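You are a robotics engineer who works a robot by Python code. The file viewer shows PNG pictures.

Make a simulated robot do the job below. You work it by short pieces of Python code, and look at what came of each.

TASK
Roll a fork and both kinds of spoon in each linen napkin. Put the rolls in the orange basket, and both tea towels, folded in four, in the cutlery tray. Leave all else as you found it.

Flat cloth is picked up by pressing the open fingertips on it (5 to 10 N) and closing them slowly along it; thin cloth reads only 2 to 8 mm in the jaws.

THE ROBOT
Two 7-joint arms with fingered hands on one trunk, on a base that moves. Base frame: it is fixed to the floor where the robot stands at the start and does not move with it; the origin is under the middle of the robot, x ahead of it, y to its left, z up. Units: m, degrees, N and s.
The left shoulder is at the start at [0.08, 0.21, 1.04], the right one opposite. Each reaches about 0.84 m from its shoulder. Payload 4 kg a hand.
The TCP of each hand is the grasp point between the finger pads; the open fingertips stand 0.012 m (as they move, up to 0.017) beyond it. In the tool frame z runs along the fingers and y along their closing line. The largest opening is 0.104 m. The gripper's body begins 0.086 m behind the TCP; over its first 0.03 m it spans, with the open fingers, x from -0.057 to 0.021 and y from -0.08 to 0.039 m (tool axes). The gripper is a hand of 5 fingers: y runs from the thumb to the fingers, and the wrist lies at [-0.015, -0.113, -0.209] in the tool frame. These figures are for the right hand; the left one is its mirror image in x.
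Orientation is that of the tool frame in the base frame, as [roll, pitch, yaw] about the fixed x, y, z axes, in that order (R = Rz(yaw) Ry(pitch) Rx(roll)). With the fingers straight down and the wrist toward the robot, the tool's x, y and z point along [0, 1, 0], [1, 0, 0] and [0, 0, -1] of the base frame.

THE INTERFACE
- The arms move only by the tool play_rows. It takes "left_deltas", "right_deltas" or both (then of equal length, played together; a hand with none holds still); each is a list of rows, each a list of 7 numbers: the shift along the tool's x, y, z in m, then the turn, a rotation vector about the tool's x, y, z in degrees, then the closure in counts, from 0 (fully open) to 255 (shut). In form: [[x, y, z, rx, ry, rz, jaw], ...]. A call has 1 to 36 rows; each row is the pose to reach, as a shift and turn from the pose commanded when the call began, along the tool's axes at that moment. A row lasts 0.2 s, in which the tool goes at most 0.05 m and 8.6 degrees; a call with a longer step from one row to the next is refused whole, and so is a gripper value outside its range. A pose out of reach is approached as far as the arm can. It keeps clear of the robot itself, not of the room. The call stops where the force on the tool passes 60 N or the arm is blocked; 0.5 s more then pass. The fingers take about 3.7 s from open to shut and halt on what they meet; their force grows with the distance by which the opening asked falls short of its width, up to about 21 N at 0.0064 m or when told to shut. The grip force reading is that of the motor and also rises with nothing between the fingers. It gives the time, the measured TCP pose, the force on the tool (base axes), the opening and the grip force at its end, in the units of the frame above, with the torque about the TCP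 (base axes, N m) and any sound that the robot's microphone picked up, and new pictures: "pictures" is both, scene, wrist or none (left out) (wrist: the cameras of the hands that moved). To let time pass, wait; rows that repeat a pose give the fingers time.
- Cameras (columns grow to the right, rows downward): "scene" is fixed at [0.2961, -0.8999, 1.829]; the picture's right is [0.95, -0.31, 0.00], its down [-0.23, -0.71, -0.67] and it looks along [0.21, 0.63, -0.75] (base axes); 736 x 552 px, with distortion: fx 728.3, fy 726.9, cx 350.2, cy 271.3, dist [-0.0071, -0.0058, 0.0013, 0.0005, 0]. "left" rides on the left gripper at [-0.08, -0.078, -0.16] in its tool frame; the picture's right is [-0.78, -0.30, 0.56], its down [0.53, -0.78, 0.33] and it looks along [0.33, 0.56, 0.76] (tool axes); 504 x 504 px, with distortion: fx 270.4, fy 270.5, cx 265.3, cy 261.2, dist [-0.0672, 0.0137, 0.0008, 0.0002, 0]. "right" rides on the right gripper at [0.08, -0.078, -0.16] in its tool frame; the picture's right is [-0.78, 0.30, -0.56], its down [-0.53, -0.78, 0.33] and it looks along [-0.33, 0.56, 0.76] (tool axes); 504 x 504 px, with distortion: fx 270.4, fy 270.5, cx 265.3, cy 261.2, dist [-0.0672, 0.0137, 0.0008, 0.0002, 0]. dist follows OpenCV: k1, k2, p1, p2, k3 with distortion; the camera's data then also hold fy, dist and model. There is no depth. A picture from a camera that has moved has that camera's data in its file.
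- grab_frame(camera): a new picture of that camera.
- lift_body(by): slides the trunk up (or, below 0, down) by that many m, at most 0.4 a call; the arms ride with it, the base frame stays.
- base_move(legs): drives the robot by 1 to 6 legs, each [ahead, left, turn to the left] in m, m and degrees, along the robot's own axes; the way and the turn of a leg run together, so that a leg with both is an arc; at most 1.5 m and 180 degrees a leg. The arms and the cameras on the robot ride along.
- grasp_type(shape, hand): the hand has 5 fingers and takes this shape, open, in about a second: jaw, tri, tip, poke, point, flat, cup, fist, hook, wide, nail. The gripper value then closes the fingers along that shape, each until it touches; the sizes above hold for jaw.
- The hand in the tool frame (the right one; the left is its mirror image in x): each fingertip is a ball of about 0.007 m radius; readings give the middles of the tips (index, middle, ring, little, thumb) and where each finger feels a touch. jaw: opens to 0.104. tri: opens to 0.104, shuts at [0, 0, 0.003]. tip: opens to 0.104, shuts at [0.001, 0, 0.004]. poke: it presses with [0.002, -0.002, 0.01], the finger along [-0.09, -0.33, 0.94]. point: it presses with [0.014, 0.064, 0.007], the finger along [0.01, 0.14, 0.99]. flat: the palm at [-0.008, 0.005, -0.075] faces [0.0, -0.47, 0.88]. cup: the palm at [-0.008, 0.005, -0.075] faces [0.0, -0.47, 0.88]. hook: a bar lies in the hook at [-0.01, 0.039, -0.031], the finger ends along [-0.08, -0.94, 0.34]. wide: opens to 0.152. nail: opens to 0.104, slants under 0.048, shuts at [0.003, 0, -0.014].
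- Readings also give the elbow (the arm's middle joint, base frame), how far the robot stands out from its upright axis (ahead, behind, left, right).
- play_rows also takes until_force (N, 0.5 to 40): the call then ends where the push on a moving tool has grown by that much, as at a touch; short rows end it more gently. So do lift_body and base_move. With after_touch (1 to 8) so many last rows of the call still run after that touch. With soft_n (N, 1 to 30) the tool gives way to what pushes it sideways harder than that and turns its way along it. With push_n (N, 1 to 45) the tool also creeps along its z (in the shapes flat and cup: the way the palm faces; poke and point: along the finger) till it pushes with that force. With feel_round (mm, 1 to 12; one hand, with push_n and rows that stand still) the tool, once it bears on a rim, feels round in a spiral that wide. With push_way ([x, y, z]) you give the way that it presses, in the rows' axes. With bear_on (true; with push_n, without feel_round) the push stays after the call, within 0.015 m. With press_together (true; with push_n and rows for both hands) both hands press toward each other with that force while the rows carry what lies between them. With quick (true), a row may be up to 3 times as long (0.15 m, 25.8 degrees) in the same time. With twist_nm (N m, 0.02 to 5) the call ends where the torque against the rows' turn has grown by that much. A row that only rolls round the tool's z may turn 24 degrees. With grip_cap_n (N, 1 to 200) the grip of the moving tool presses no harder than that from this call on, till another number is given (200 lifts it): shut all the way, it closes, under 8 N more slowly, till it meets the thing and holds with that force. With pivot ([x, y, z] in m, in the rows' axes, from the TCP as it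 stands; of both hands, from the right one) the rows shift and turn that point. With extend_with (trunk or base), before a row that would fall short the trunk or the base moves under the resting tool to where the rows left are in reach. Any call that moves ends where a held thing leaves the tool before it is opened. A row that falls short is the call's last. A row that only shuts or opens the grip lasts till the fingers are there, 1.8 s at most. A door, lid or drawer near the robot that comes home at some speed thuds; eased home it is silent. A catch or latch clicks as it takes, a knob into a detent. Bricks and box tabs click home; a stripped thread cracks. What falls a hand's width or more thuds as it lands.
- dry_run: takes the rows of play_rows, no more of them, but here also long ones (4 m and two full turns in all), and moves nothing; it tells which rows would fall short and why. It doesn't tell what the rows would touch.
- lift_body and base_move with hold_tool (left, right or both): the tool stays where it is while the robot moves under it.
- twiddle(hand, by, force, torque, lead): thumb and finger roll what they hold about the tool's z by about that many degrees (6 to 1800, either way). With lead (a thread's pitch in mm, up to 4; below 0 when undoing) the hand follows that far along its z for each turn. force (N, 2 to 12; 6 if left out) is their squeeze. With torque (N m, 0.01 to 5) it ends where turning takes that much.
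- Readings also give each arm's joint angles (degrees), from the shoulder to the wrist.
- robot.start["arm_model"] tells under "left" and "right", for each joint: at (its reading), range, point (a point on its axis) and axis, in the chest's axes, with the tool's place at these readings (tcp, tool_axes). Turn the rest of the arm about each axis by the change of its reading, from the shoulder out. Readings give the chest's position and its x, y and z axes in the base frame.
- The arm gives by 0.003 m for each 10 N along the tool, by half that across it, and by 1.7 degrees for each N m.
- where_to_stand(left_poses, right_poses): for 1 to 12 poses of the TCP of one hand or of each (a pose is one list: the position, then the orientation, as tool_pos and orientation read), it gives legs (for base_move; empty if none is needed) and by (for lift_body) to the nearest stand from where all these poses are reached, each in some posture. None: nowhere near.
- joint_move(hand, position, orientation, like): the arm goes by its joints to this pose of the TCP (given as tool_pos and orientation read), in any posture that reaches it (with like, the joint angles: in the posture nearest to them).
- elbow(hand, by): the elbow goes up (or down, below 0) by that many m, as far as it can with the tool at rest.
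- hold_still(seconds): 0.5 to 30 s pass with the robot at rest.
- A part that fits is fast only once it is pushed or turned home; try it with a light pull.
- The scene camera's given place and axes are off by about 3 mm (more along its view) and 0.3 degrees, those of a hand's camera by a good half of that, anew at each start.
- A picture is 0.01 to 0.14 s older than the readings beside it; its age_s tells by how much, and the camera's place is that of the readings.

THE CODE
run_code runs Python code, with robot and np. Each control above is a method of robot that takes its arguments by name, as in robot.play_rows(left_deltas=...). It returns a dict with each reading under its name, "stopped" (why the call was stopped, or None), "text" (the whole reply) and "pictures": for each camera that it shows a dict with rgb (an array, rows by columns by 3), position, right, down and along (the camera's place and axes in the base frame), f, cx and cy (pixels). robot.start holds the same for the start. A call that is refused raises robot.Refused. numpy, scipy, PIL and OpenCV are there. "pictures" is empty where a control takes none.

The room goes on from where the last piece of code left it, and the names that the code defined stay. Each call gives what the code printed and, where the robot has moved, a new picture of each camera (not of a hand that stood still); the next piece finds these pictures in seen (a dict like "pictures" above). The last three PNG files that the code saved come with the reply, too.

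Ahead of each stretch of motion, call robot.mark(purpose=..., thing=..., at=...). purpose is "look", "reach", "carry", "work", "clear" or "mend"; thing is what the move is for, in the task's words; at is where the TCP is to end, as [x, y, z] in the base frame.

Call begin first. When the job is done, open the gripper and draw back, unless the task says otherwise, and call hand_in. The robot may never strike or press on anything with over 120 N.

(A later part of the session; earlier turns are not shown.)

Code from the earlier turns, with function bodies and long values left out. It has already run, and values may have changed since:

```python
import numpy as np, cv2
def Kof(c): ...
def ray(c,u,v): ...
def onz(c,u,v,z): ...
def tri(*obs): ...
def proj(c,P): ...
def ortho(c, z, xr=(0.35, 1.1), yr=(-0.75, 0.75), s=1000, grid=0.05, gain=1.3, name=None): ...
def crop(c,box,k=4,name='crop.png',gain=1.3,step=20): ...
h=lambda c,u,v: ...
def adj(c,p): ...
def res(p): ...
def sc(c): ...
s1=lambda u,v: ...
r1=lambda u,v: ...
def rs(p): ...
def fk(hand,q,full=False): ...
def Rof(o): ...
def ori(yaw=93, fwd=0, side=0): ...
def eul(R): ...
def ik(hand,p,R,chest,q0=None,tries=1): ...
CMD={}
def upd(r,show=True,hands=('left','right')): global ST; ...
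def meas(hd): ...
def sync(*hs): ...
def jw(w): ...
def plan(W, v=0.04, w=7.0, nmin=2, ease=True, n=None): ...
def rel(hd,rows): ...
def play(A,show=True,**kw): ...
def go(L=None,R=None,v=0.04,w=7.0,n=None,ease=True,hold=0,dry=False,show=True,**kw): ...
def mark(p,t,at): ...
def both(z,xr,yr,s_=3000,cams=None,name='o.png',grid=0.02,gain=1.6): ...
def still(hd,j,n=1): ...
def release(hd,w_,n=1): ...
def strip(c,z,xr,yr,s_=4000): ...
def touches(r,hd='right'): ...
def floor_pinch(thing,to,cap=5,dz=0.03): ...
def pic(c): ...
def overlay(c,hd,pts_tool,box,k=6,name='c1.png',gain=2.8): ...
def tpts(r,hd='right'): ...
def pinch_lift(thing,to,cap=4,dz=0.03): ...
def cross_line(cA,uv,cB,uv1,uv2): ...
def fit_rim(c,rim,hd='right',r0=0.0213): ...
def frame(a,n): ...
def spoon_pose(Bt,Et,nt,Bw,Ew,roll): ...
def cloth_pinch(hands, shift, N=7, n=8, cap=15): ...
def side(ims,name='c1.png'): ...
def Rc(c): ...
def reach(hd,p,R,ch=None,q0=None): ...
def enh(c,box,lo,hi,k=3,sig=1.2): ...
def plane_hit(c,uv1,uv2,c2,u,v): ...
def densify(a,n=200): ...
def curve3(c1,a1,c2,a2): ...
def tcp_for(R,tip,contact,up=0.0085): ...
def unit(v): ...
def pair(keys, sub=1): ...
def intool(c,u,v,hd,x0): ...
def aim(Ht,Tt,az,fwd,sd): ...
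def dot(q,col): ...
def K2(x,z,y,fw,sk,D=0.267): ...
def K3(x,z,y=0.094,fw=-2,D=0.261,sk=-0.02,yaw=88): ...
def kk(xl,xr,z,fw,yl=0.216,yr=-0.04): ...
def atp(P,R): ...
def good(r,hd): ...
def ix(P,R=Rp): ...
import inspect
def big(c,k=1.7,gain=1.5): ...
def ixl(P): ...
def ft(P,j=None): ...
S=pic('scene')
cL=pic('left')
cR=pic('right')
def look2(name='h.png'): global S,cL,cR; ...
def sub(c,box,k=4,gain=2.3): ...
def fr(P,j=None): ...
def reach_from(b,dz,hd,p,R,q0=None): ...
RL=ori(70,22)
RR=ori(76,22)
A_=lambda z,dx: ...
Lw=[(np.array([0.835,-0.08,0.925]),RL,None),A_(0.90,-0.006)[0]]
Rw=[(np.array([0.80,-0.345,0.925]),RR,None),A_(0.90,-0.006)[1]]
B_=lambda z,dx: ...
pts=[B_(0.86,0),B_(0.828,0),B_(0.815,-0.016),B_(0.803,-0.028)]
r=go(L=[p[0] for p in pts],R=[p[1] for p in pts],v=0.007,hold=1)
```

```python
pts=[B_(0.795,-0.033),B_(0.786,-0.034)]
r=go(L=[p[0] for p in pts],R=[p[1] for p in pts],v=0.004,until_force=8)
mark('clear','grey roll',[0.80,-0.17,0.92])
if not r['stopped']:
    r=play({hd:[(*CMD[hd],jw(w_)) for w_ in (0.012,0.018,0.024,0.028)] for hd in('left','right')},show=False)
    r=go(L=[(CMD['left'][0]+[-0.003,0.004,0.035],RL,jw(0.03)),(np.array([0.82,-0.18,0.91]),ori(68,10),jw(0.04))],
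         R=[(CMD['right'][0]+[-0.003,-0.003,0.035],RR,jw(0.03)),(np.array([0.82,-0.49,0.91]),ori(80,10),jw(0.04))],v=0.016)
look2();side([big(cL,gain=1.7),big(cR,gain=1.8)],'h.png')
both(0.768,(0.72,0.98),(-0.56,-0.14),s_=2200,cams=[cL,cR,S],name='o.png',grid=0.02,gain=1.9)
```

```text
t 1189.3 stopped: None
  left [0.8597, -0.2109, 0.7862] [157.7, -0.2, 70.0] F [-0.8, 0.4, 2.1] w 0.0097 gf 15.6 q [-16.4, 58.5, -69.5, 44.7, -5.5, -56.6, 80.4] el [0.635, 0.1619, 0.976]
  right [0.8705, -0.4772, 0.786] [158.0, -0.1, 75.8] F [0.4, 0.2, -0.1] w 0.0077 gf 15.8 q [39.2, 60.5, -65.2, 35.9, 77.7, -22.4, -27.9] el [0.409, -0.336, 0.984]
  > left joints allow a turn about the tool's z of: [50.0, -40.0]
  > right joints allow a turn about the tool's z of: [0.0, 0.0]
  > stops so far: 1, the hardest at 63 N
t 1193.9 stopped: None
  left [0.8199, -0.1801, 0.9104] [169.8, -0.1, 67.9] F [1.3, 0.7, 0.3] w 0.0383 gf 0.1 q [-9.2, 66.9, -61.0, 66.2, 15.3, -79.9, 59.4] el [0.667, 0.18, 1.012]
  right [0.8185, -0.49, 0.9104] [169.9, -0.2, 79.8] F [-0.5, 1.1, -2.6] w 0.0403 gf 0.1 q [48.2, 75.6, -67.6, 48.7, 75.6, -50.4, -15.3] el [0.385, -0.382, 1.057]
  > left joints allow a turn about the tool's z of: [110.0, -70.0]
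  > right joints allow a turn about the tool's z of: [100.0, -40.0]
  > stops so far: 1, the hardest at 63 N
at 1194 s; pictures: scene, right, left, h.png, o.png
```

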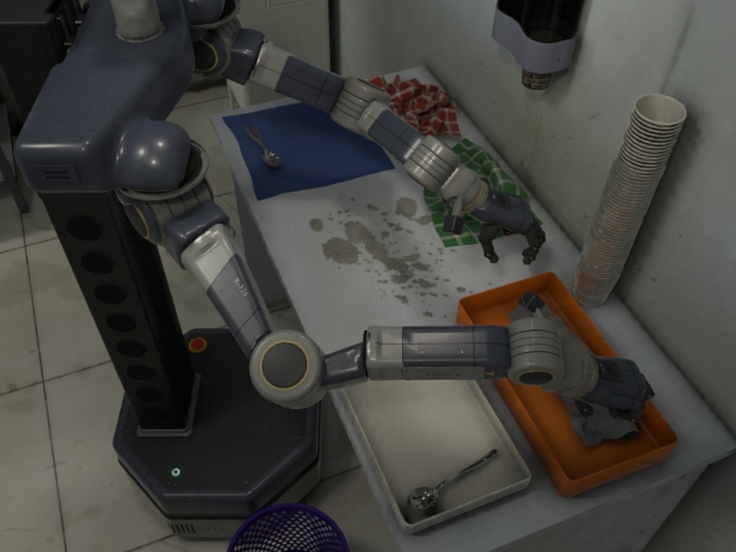

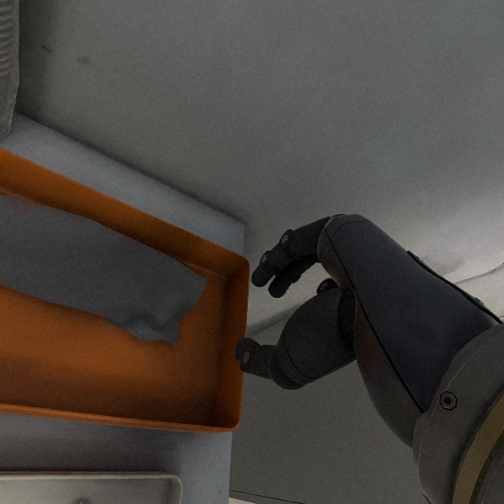

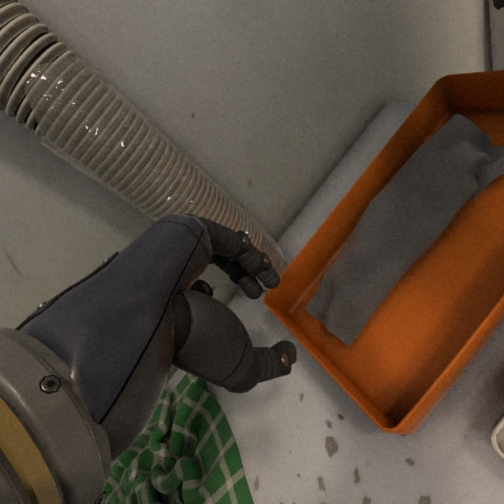

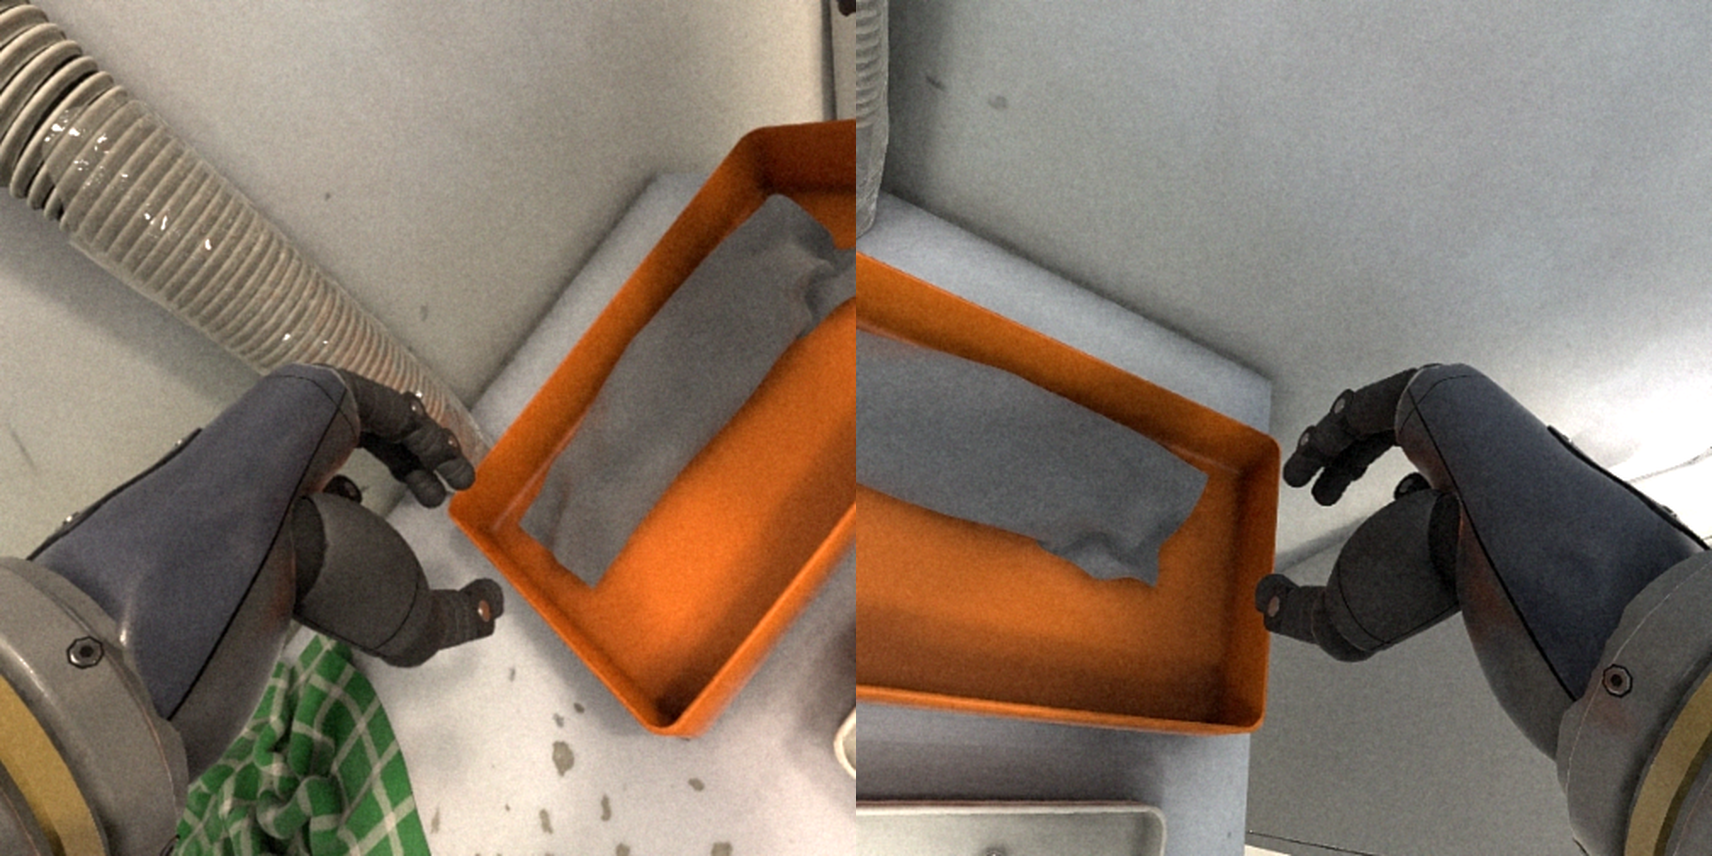

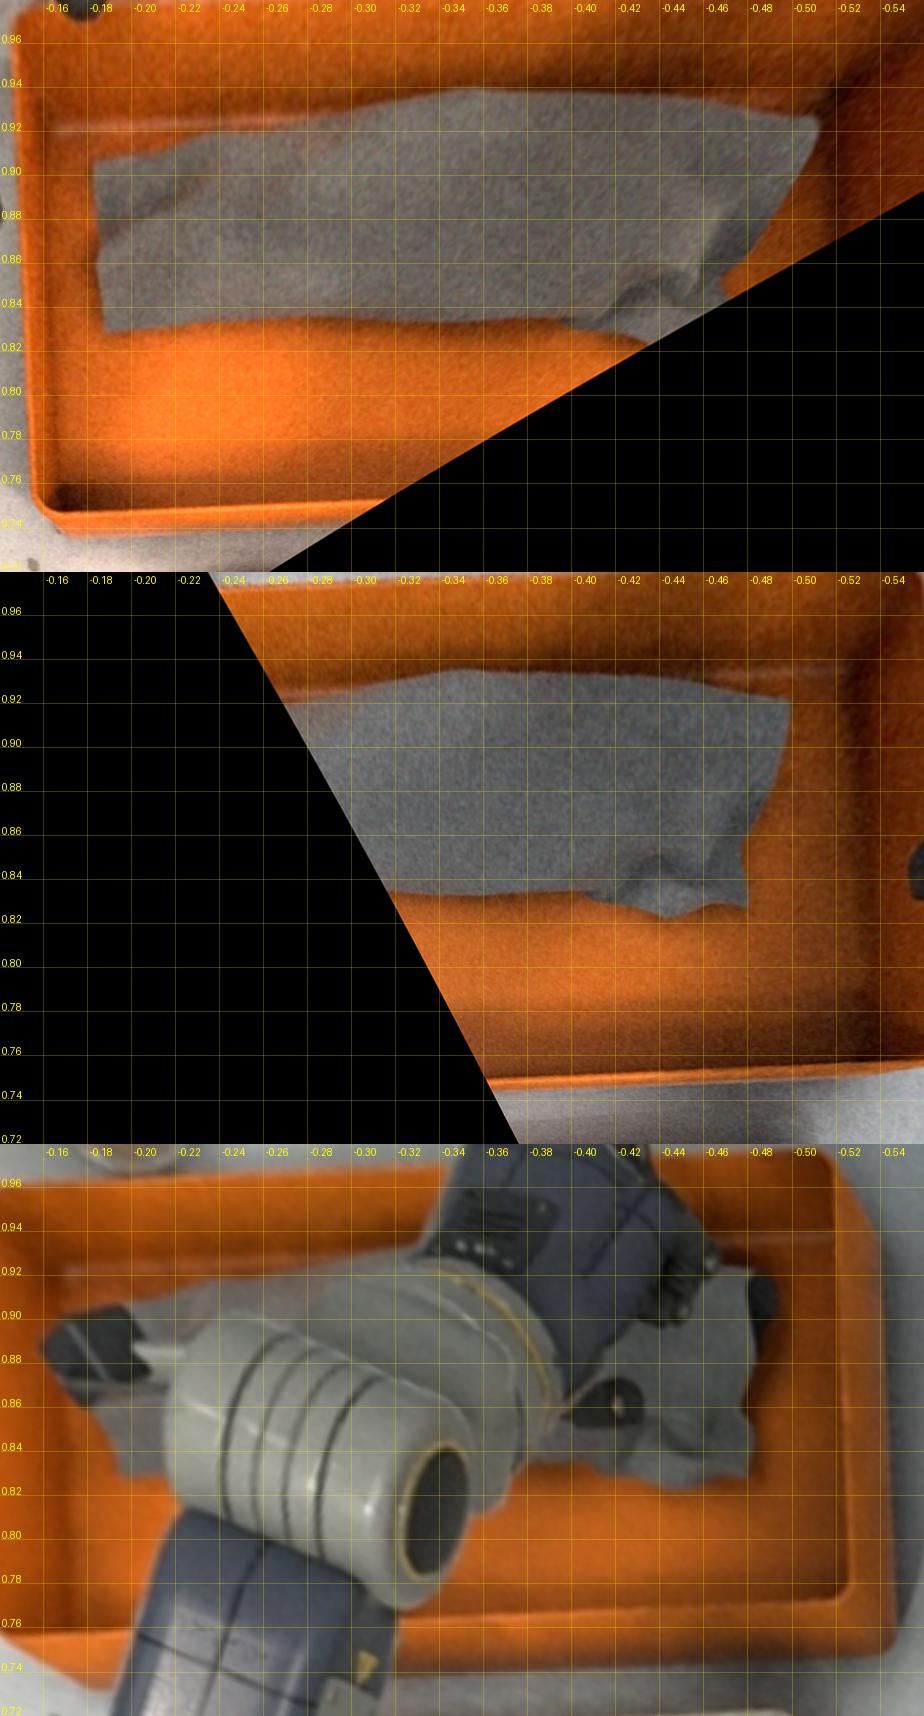

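```python
Rt=ori(72,28);TT=np.array([0,-0.042,0.003])
def th(P,R=Rt,j=None): return (np.array(P,float)-R.apply(TT),R,j)
mark('reach','grey roll',[0.86,-0.30,0.785])
W=[th([0.815,-0.28,0.83],j=jw(0.07)),th([0.822,-0.29,0.7645])]
go(L=W+[th([0.853,-0.29,0.7645])],dry=True)
r=go(L=W,v=0.016,until_force=6)
print(r['left_fingertips'])
look2();side([big(cL,gain=1.7),big(cR,gain=1.8)],'h.png')
```

```text
9 rows; left hand would fall short: row 7, 8, 9 (row 7: joint 4 at its end (1 is at the shoulder); short by 0.026 m and 0.0 degrees; the last pose is in reach with the trunk moved by -0.1 m; with extend_with the robot looks for a place from which the rows are in reach)
left fingertips at the last pose, as now bent (base frame): [[0.908, -0.317, 0.796], [0.914, -0.301, 0.796], [0.864, -0.267, 0.832], [0.863, -0.256, 0.838], [0.865, -0.294, 0.772]]
t 1201.2 stopped: None
  left [0.8537, -0.2998, 0.8164] [152.0, -0.2, 71.8] F [0.1, 0.9, 1.3] w 0.0704 gf 0.0 q [-44.6, 71.2, -66.6, 2.3, -6.6, -43.9, 90.4] el [0.562, 0.047, 1.034]
  > left hand out of reach, approached as far as the arm can: row 13 (row 13: joint 4 at its end (1 is at the shoulder); short by 0.014 m and 0.0 degrees)
  > left joints allow a turn about the tool's z of: [50.0, 0.0]
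  > stops so far: 1, the hardest at 63 N
[[-0.0086, 0.0419, 0.0047], [0.0088, 0.0419, 0.0041], [0.0244, -0.0075, -0.0545], [0.0359, -0.0077, -0.0626], [0.0007, -0.0433, 0.0034]]
at 1201 s; pictures: scene, left, h.png
```

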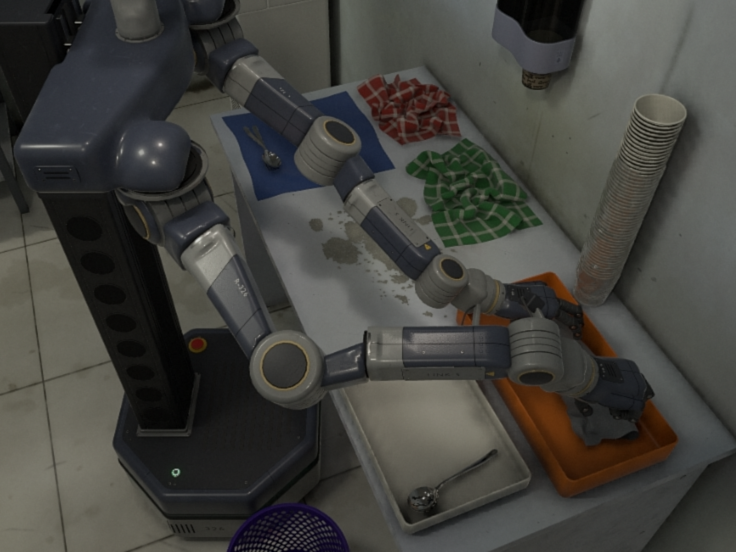

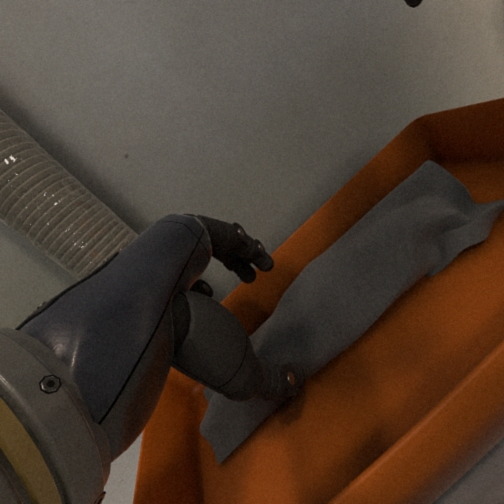

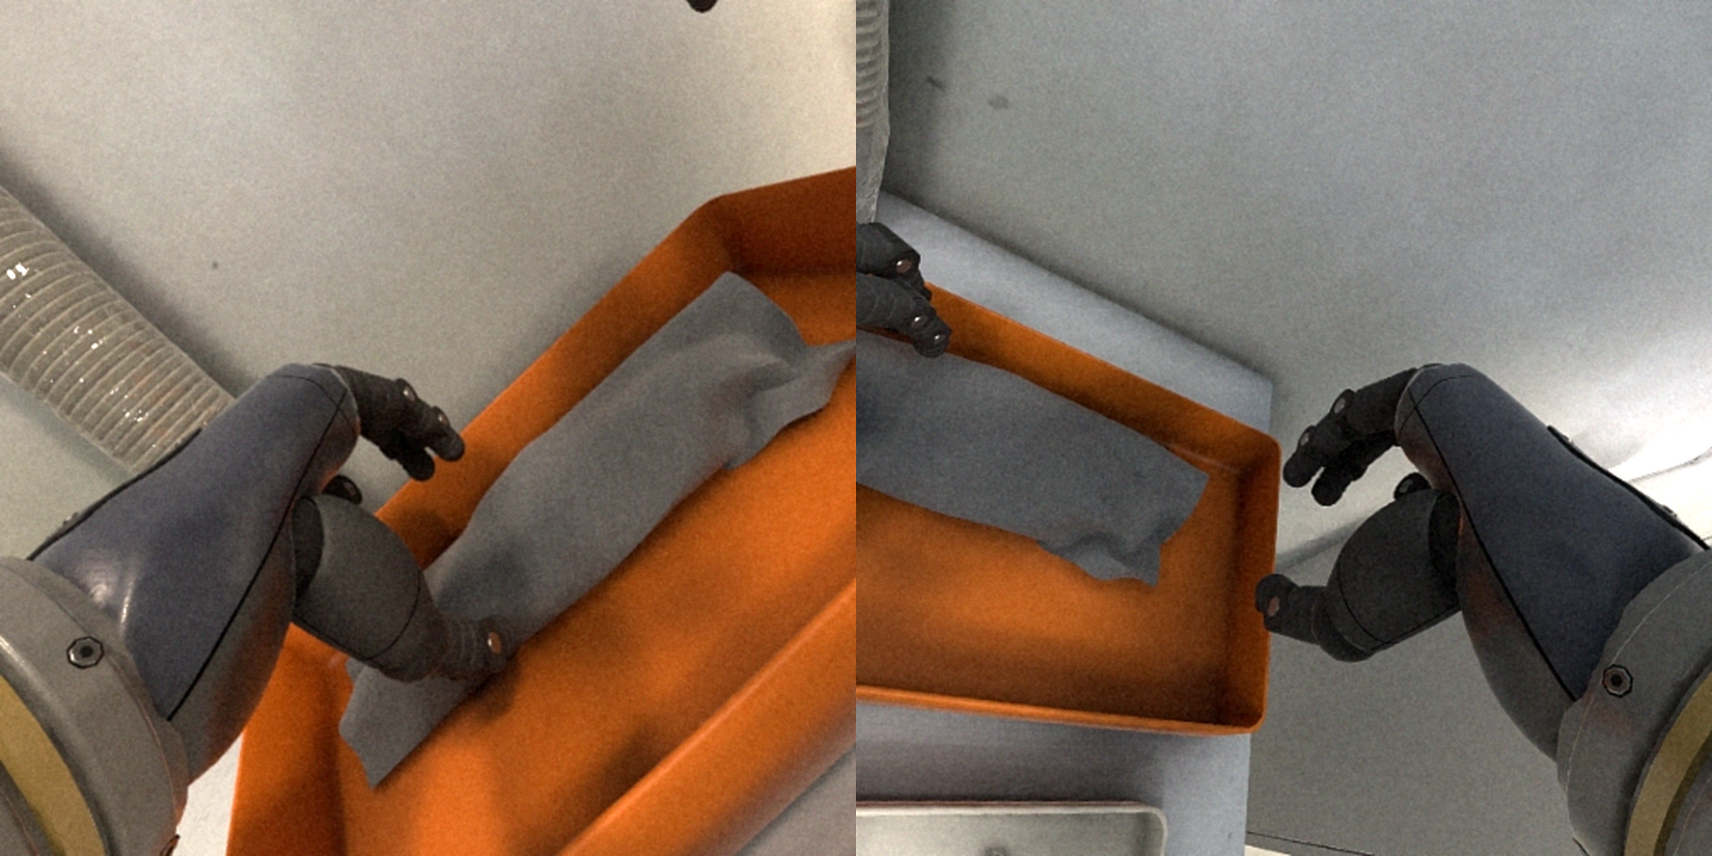

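```python
r=robot.lift_body(by=-0.09,hold_tool='both');upd(r);sync()
Rt=ori(62,28)
W=[th([0.822,-0.29,0.7645],Rt)]
d=go(L=W+[th([0.855,-0.29,0.7645],Rt)],v=0.01,dry=True)
if 'every row is in reach' in d['text']:
    r=go(L=W,v=0.008,until_force=6,show=False)
    mark('work','grey roll: snug it',[0.885,-0.305,0.785])
    if not r['stopped']: r=go(L=[th([0.85,-0.29,0.7645],Rt)],v=0.005,until_force=6)
look2();side([big(cL,gain=1.7),big(cR,gain=1.8)],'h.png')
both(0.768,(0.72,0.98),(-0.56,-0.14),s_=2200,cams=[cL,cR],name='o.png',grid=0.02,gain=1.9)
```

```text
t 1203.2 stopped: None
  left [0.8533, -0.2985, 0.817] [152.0, -0.2, 71.8] F [-0.2, 0.1, 0.5] w 0.0704 gf 0.0 q [-33.7, 74.6, -66.7, 25.7, -0.8, -58.6, 79.1] el [0.609, 0.075, 0.963]
  right [0.8179, -0.4897, 0.911] [169.9, -0.2, 79.7] F [-0.4, 0.4, -2.0] w 0.0403 gf 0.0 q [47.8, 85.1, -65.6, 48.7, 79.0, -58.3, -12.3] el [0.39, -0.39, 1.017]
  > stops so far: 1, the hardest at 63 N
9 rows; every row is in reach
left fingertips at the last pose, as now bent (base frame): [[0.916, -0.332, 0.803], [0.925, -0.316, 0.803], [0.87, -0.269, 0.832], [0.871, -0.257, 0.838], [0.854, -0.289, 0.764]]
t 1207.0 stopped: None
  left [0.8816, -0.3064, 0.7868] [152.0, -0.1, 62.1] F [-2.8, 1.4, 1.7] w 0.0711 gf 0.1 q [-31.3, 72.8, -66.0, 20.1, 0.2, -41.6, 73.7] el [0.615, 0.085, 0.954]
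  > left_touch: [-, -, -, -, [-0.0043, -0.0486, 0.0112]]
  > left joints allow a turn about the tool's z of: [30.0, -10.0]
  > stops so far: 1, the hardest at 63 N
at 1207 s; pictures: scene, left, h.png, o.png
```

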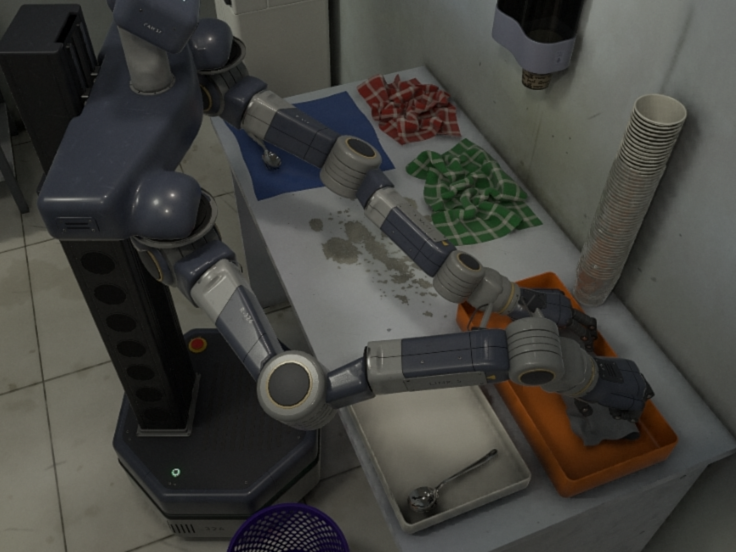

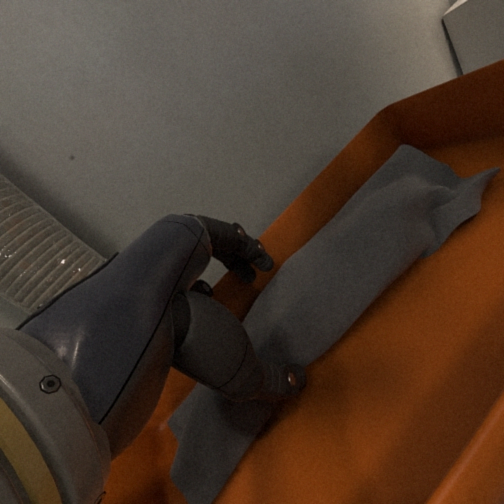

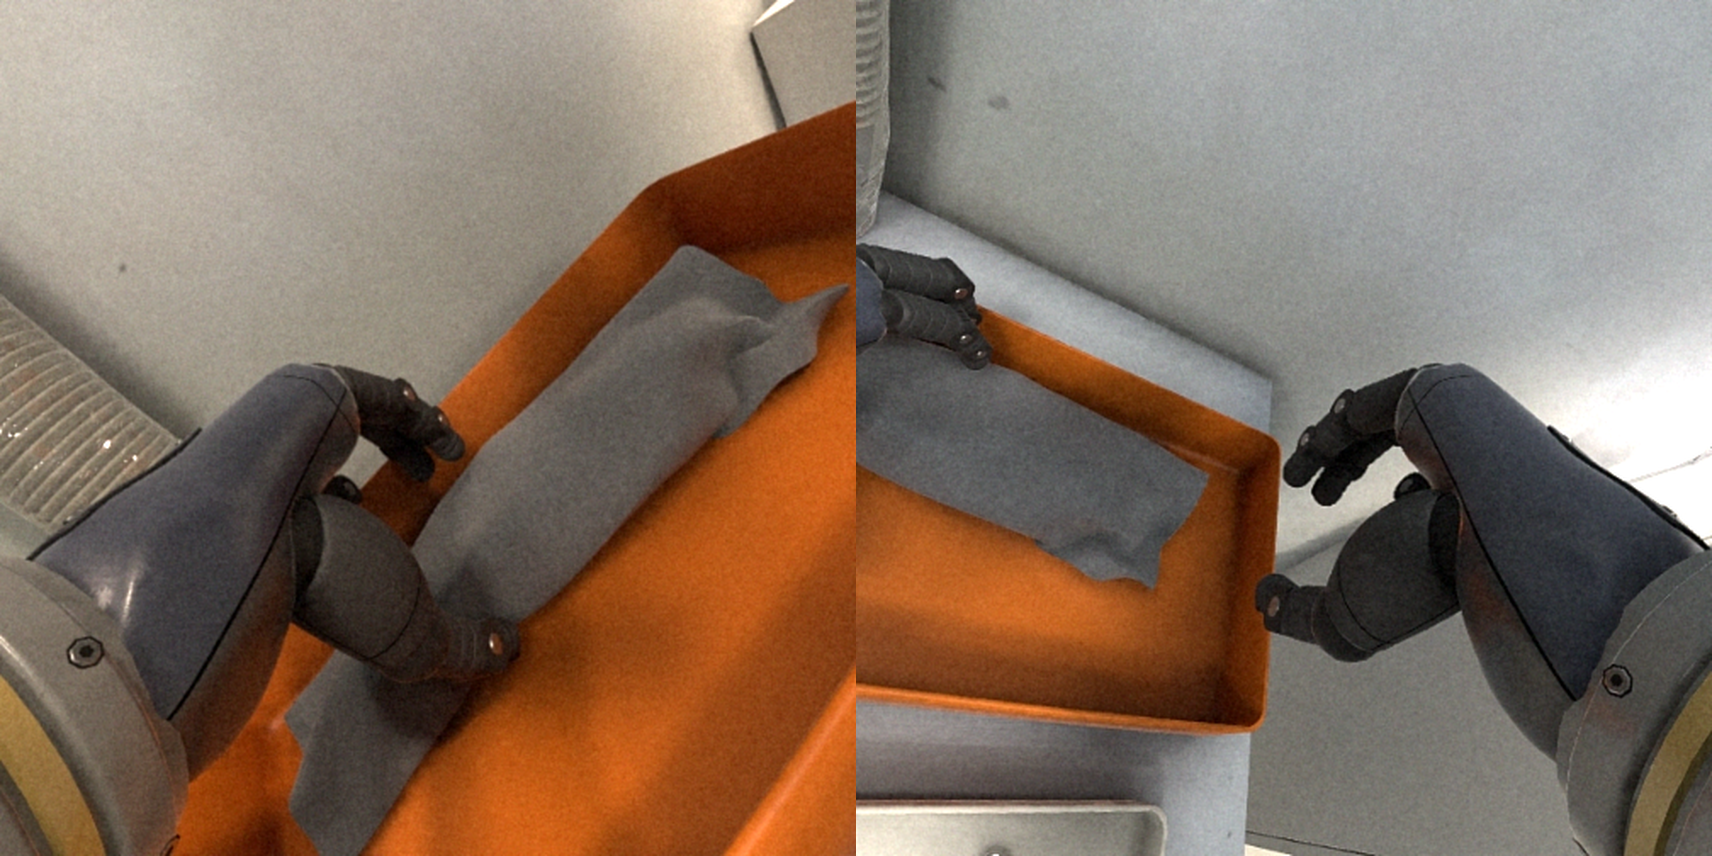

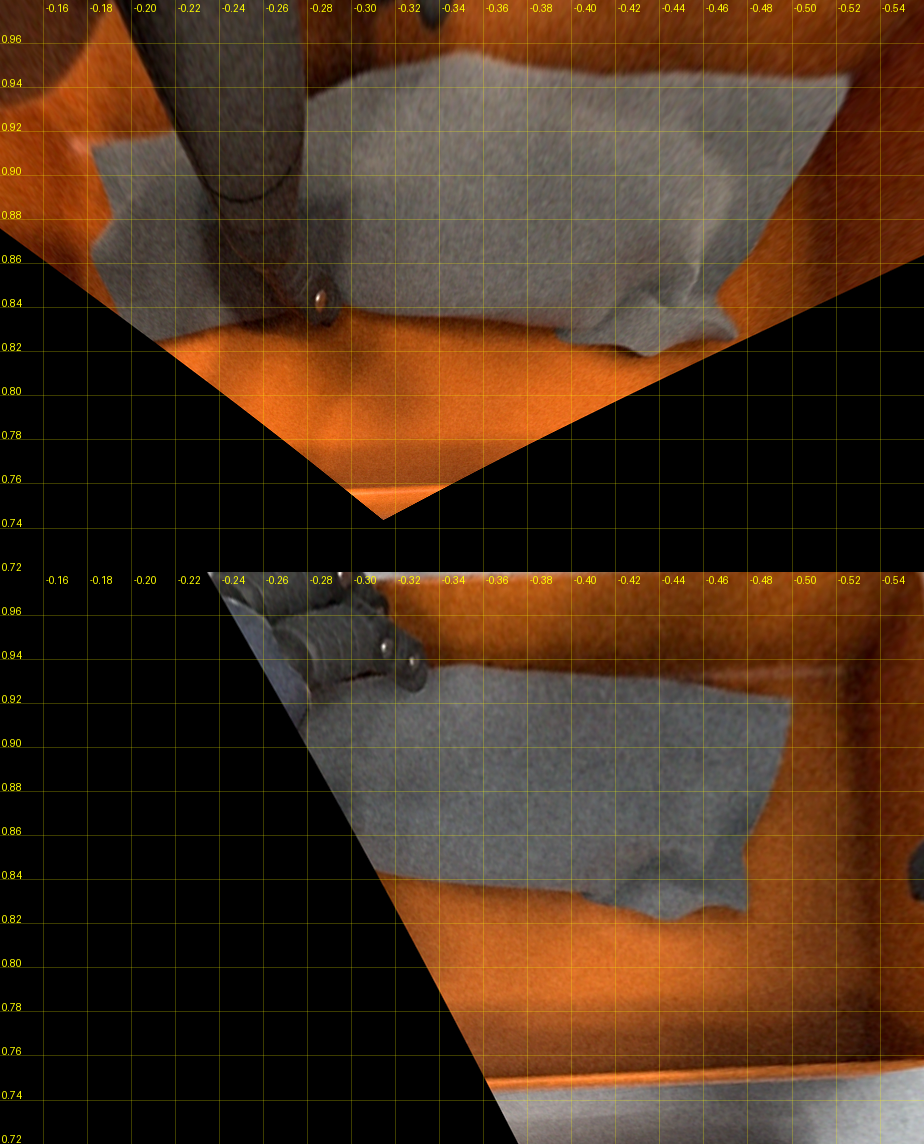

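```python
TT=np.array([0,-0.0335,0.003])
r=go(L=[th([0.867,-0.292,0.7675],Rt,jw(0.053))],v=0.004,until_force=6)
look2();a=big(cR,gain=1.8)
mark('clear','grey roll',[0.75,-0.12,0.92])
r=go(L=[th([0.848,-0.287,0.772],Rt),th([0.825,-0.27,0.83],ori(62,20)),(np.array([0.79,-0.16,0.915]),ori(62,10),jw(0.046))],v=0.018)
look2();side([a,big(cL,gain=1.7)],'h.png')
both(0.772,(0.72,0.98),(-0.56,-0.14),s_=2200,cams=[cL,cR],name='o.png',grid=0.02,gain=1.9)
```

```text
t 1208.8 stopped: None
  left [0.8921, -0.3054, 0.786] [151.9, 0.0, 62.1] F [-0.9, 1.4, -0.7] w 0.053 gf 0.1 q [-32.1, 73.6, -65.6, 16.4, 0.5, -38.9, 73.1] el [0.613, 0.081, 0.958]
  > left joints allow a turn about the tool's z of: [30.0, -10.0]
  > stops so far: 1, the hardest at 63 N
t 1212.5 stopped: None
  left [0.7891, -0.1597, 0.9146] [170.0, 0.4, 62.1] F [-0.6, -0.8, 0.3] w 0.0466 gf 0.1 q [-5.8, 74.5, -56.6, 77.8, 24.5, -90.8, 52.5] el [0.685, 0.188, 0.956]
  > left joints allow a turn about the tool's z of: [120.0, -90.0]
  > stops so far: 1, the hardest at 63 N
at 1212 s; pictures: scene, left, h.png, o.png
```

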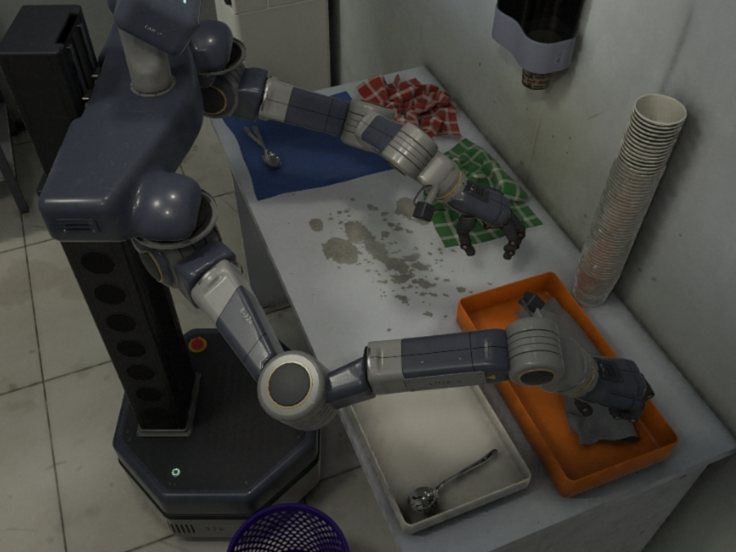

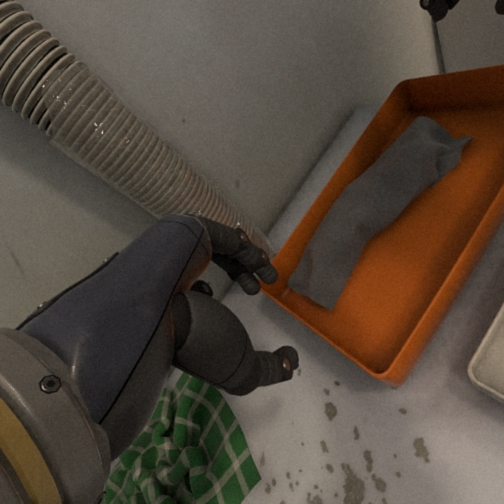

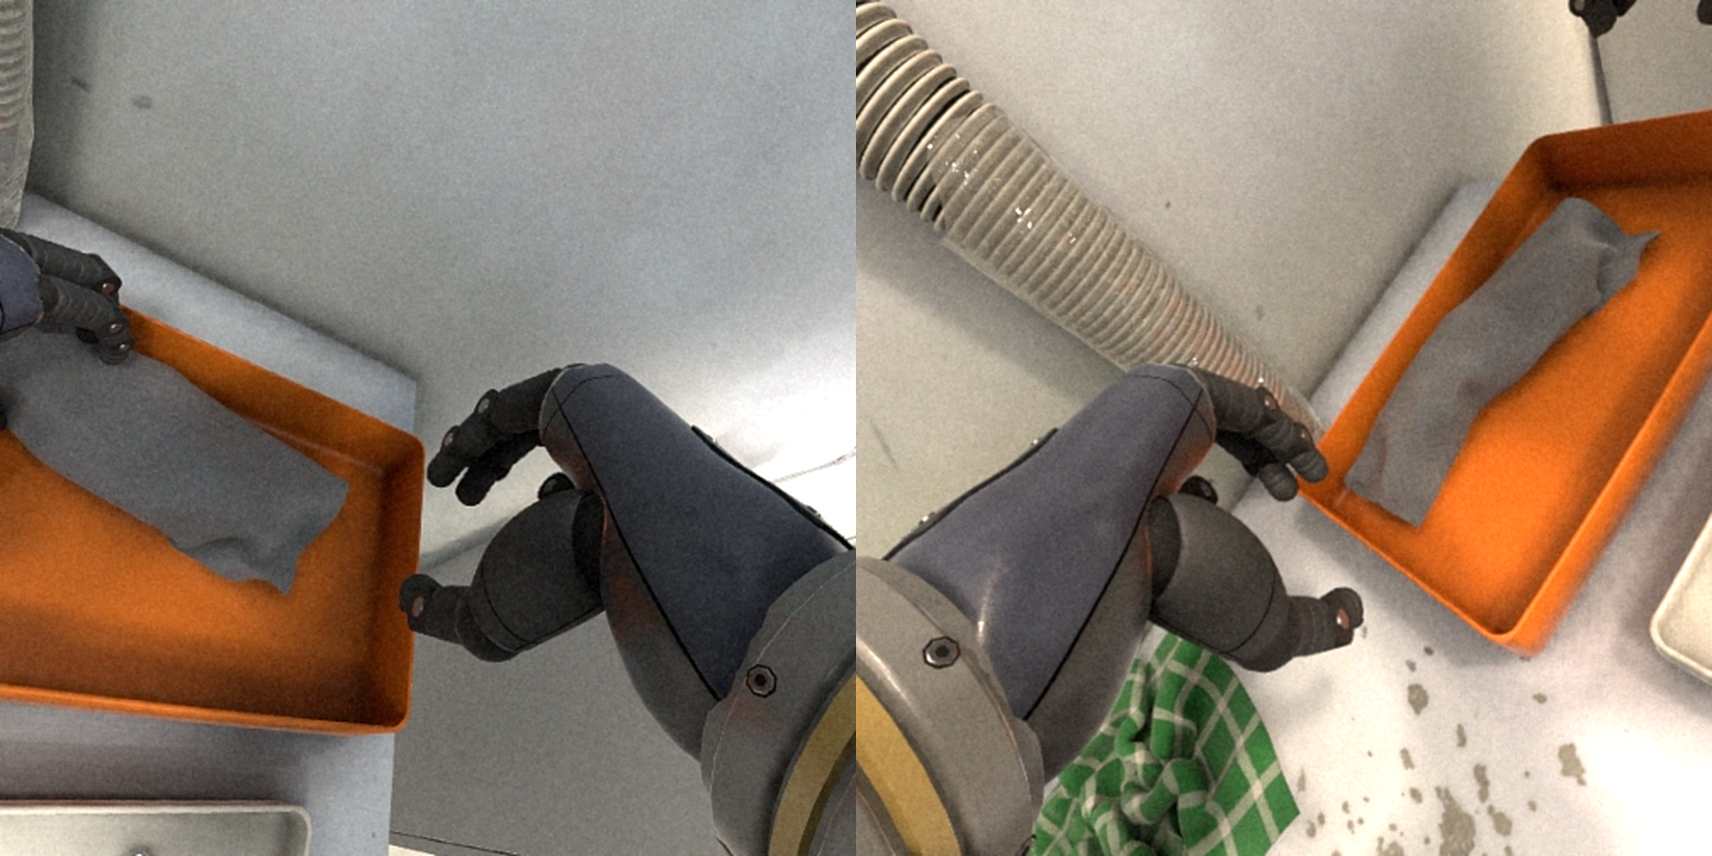

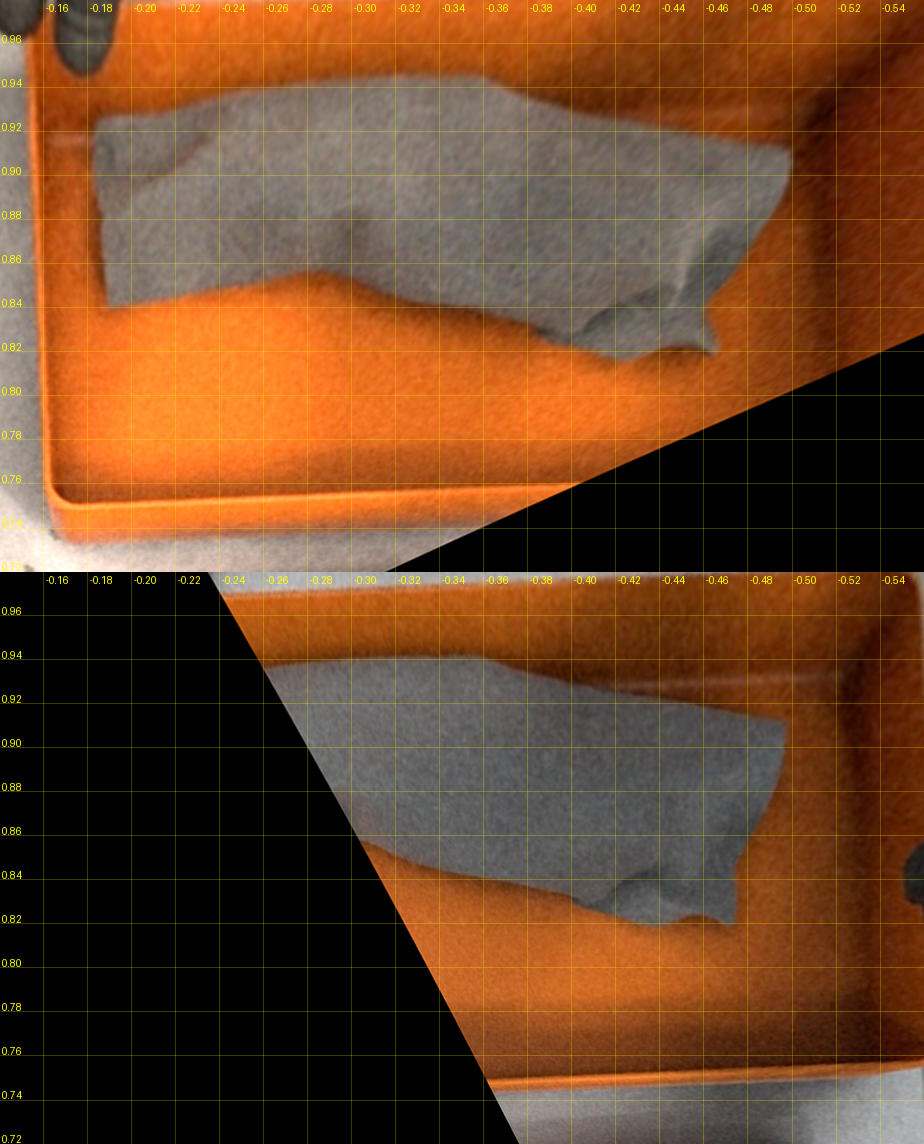

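```python
def thw(P,R,w_): return (np.array(P,float)-R.apply([0,-(w_/2+0.007),0.003]),R,jw(w_))
W=[thw([0.803,-0.43,0.83],ori(80,14),0.08),thw([0.807,-0.42,0.7665],ori(80,17),0.082)]
W2=[thw([0.835,-0.42,0.7665],ori(80,25),0.072),thw([0.858,-0.42,0.7672],ori(80,28),0.062)]
d=go(R=W+W2,v=0.016,dry=True)
if 'every row is in reach' in d['text']:
    mark('reach','grey roll',list(W[-1][0]))
    r=go(R=W[:1],v=0.025,show=False)
    r=go(R=W[1:],v=0.008,until_force=6,show=False)
    mark('work','grey roll: snug it',list(W2[-1][0]))
    if not r['stopped']: r=go(R=W2,v=0.005,w=2,until_force=6)
    print(r['stopped'])
look2();side([big(cL,gain=1.7),big(cR,gain=1.8)],'h.png')
both(0.772,(0.72,0.98),(-0.56,-0.14),s_=2200,cams=[cL,cR],name='o.png',grid=0.02,gain=1.9)
```

```text
15 rows; every row is in reach
right fingertips at the last pose, as now bent (base frame): [[0.917, -0.421, 0.796], [0.914, -0.439, 0.796], [0.854, -0.445, 0.832], [0.847, -0.456, 0.837], [0.868, -0.422, 0.772]]
t 1219.8 stopped: None
  right [0.8897, -0.4256, 0.7868] [152.1, -0.2, 80.4] F [-1.1, 1.7, -1.5] w 0.062 gf 0.0 q [44.4, 64.7, -70.8, 54.2, 65.0, -24.6, -7.0] el [0.393, -0.357, 0.913]
  > right joints allow a turn about the tool's z of: [0.0, 0.0]
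  > stops so far: 1, the hardest at 63 N
None
at 1220 s; pictures: scene, right, h.png, o.png
```

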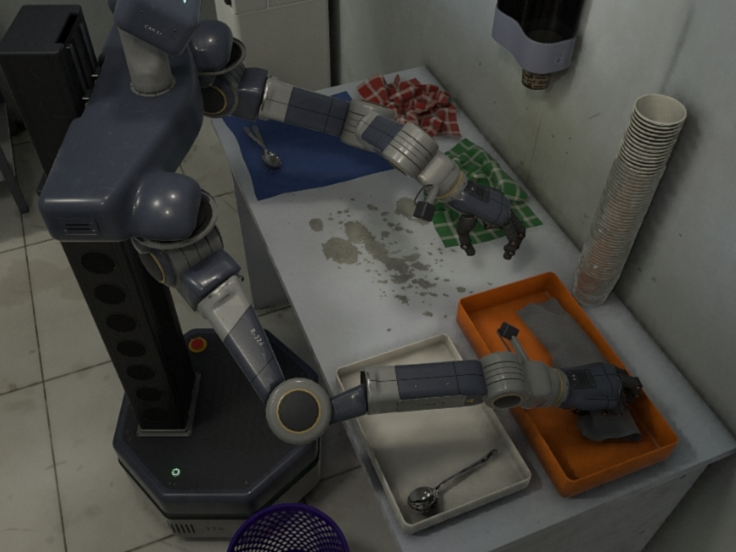

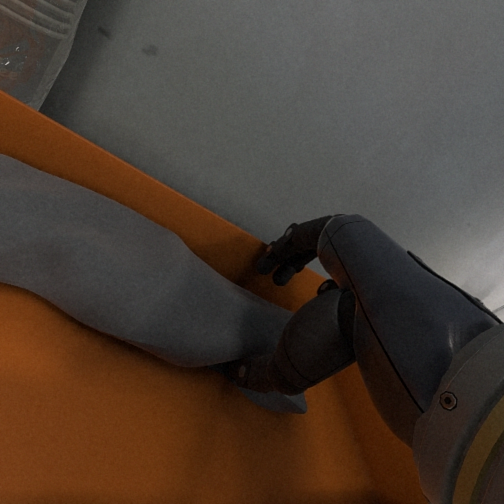

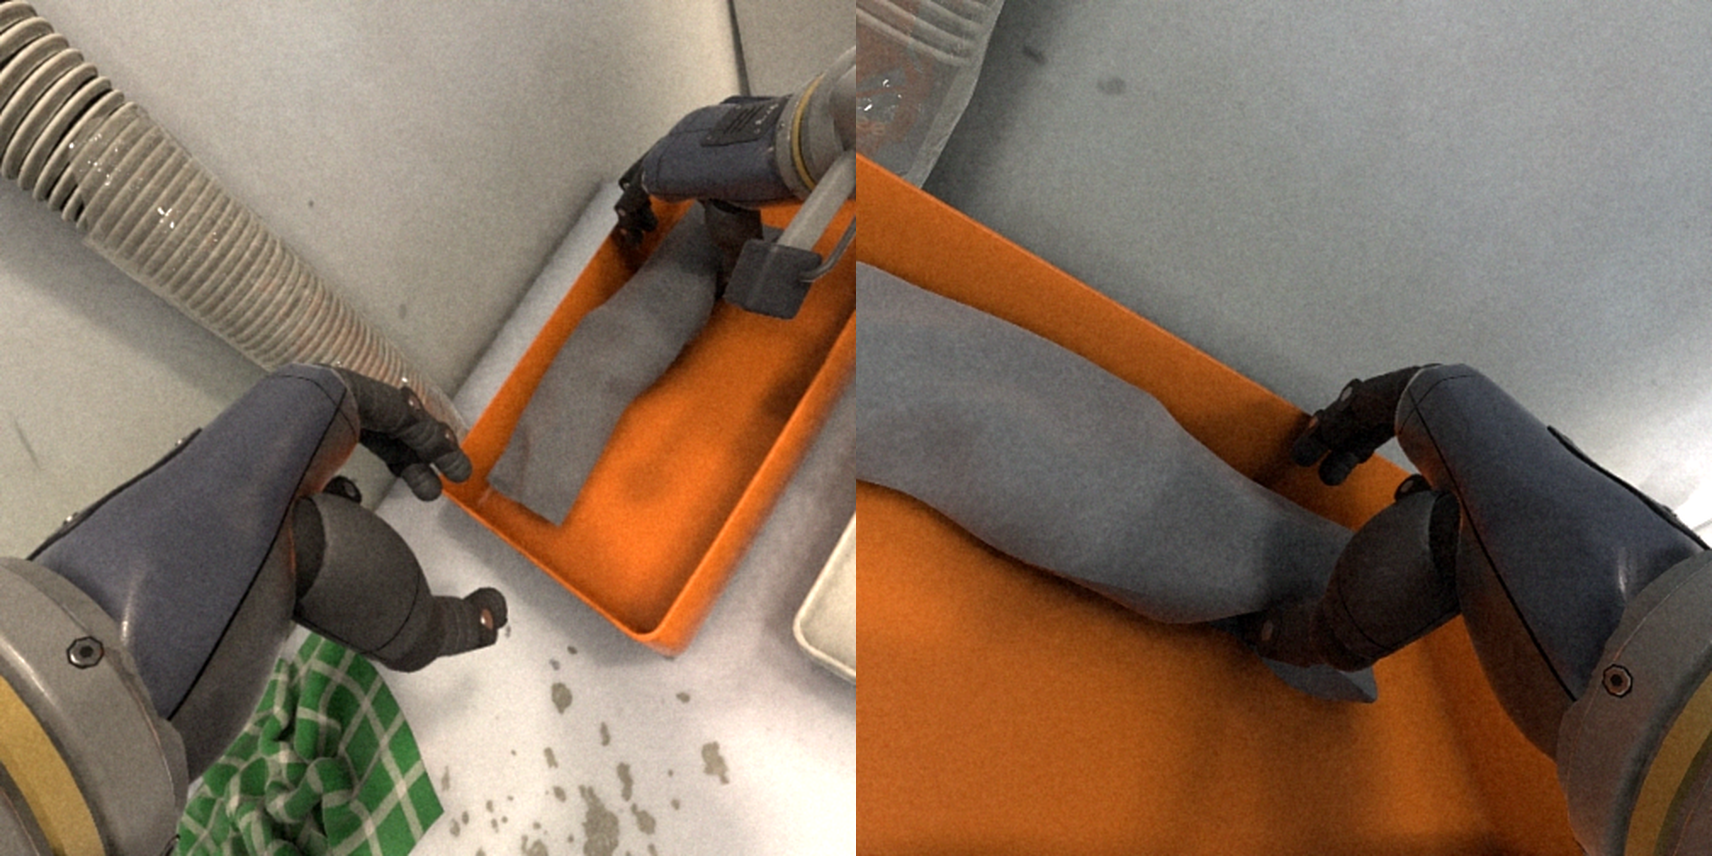

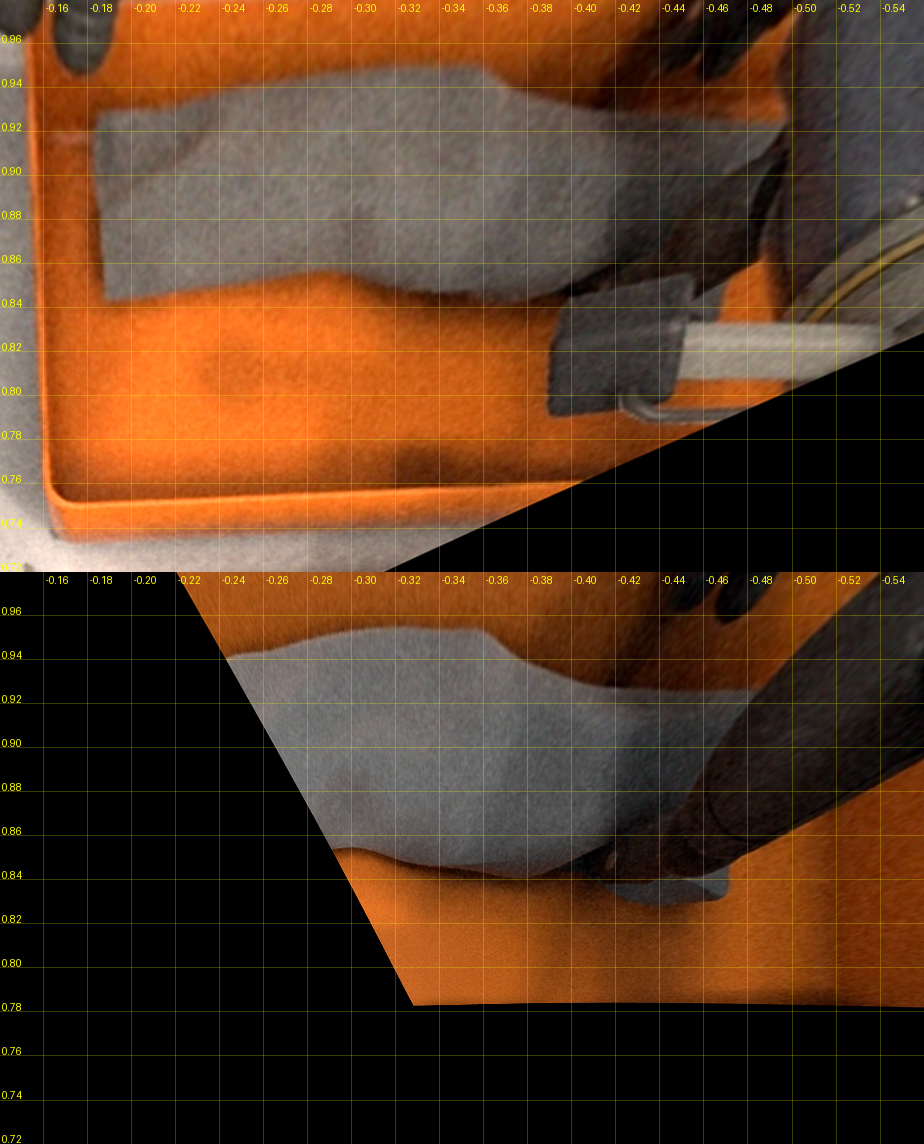

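```python
r=go(R=[thw([0.869,-0.42,0.768],ori(80,29),0.055)],v=0.004,until_force=6,show=False)
mark('clear','grey roll',[0.72,-0.42,0.93])
r=go(R=[thw([0.846,-0.42,0.770],ori(80,26),0.06),thw([0.825,-0.425,0.83],ori(80,18),0.06),(np.array([0.76,-0.44,0.93]),ori(88,14),jw(0.046))],v=0.018)
look2();side([big(cL,gain=1.7),big(cR,gain=1.8)],'h.png')
both(0.772,(0.72,0.98),(-0.56,-0.14),s_=2200,cams=[cL,cR,S],name='o.png',grid=0.02,gain=1.9)
```

```text
t 1225.1 stopped: None
  right [0.7608, -0.4403, 0.9294] [165.8, 0.0, 88.0] F [1.1, 1.1, -2.6] w 0.0473 gf 0.1 q [61.2, 80.8, -63.6, 71.9, 81.7, -61.1, -11.9] el [0.323, -0.403, 0.991]
  > right joints allow a turn about the tool's z of: [150.0, -70.0]
  > stops so far: 1, the hardest at 63 N
at 1225 s; pictures: scene, right, h.png, o.png
```

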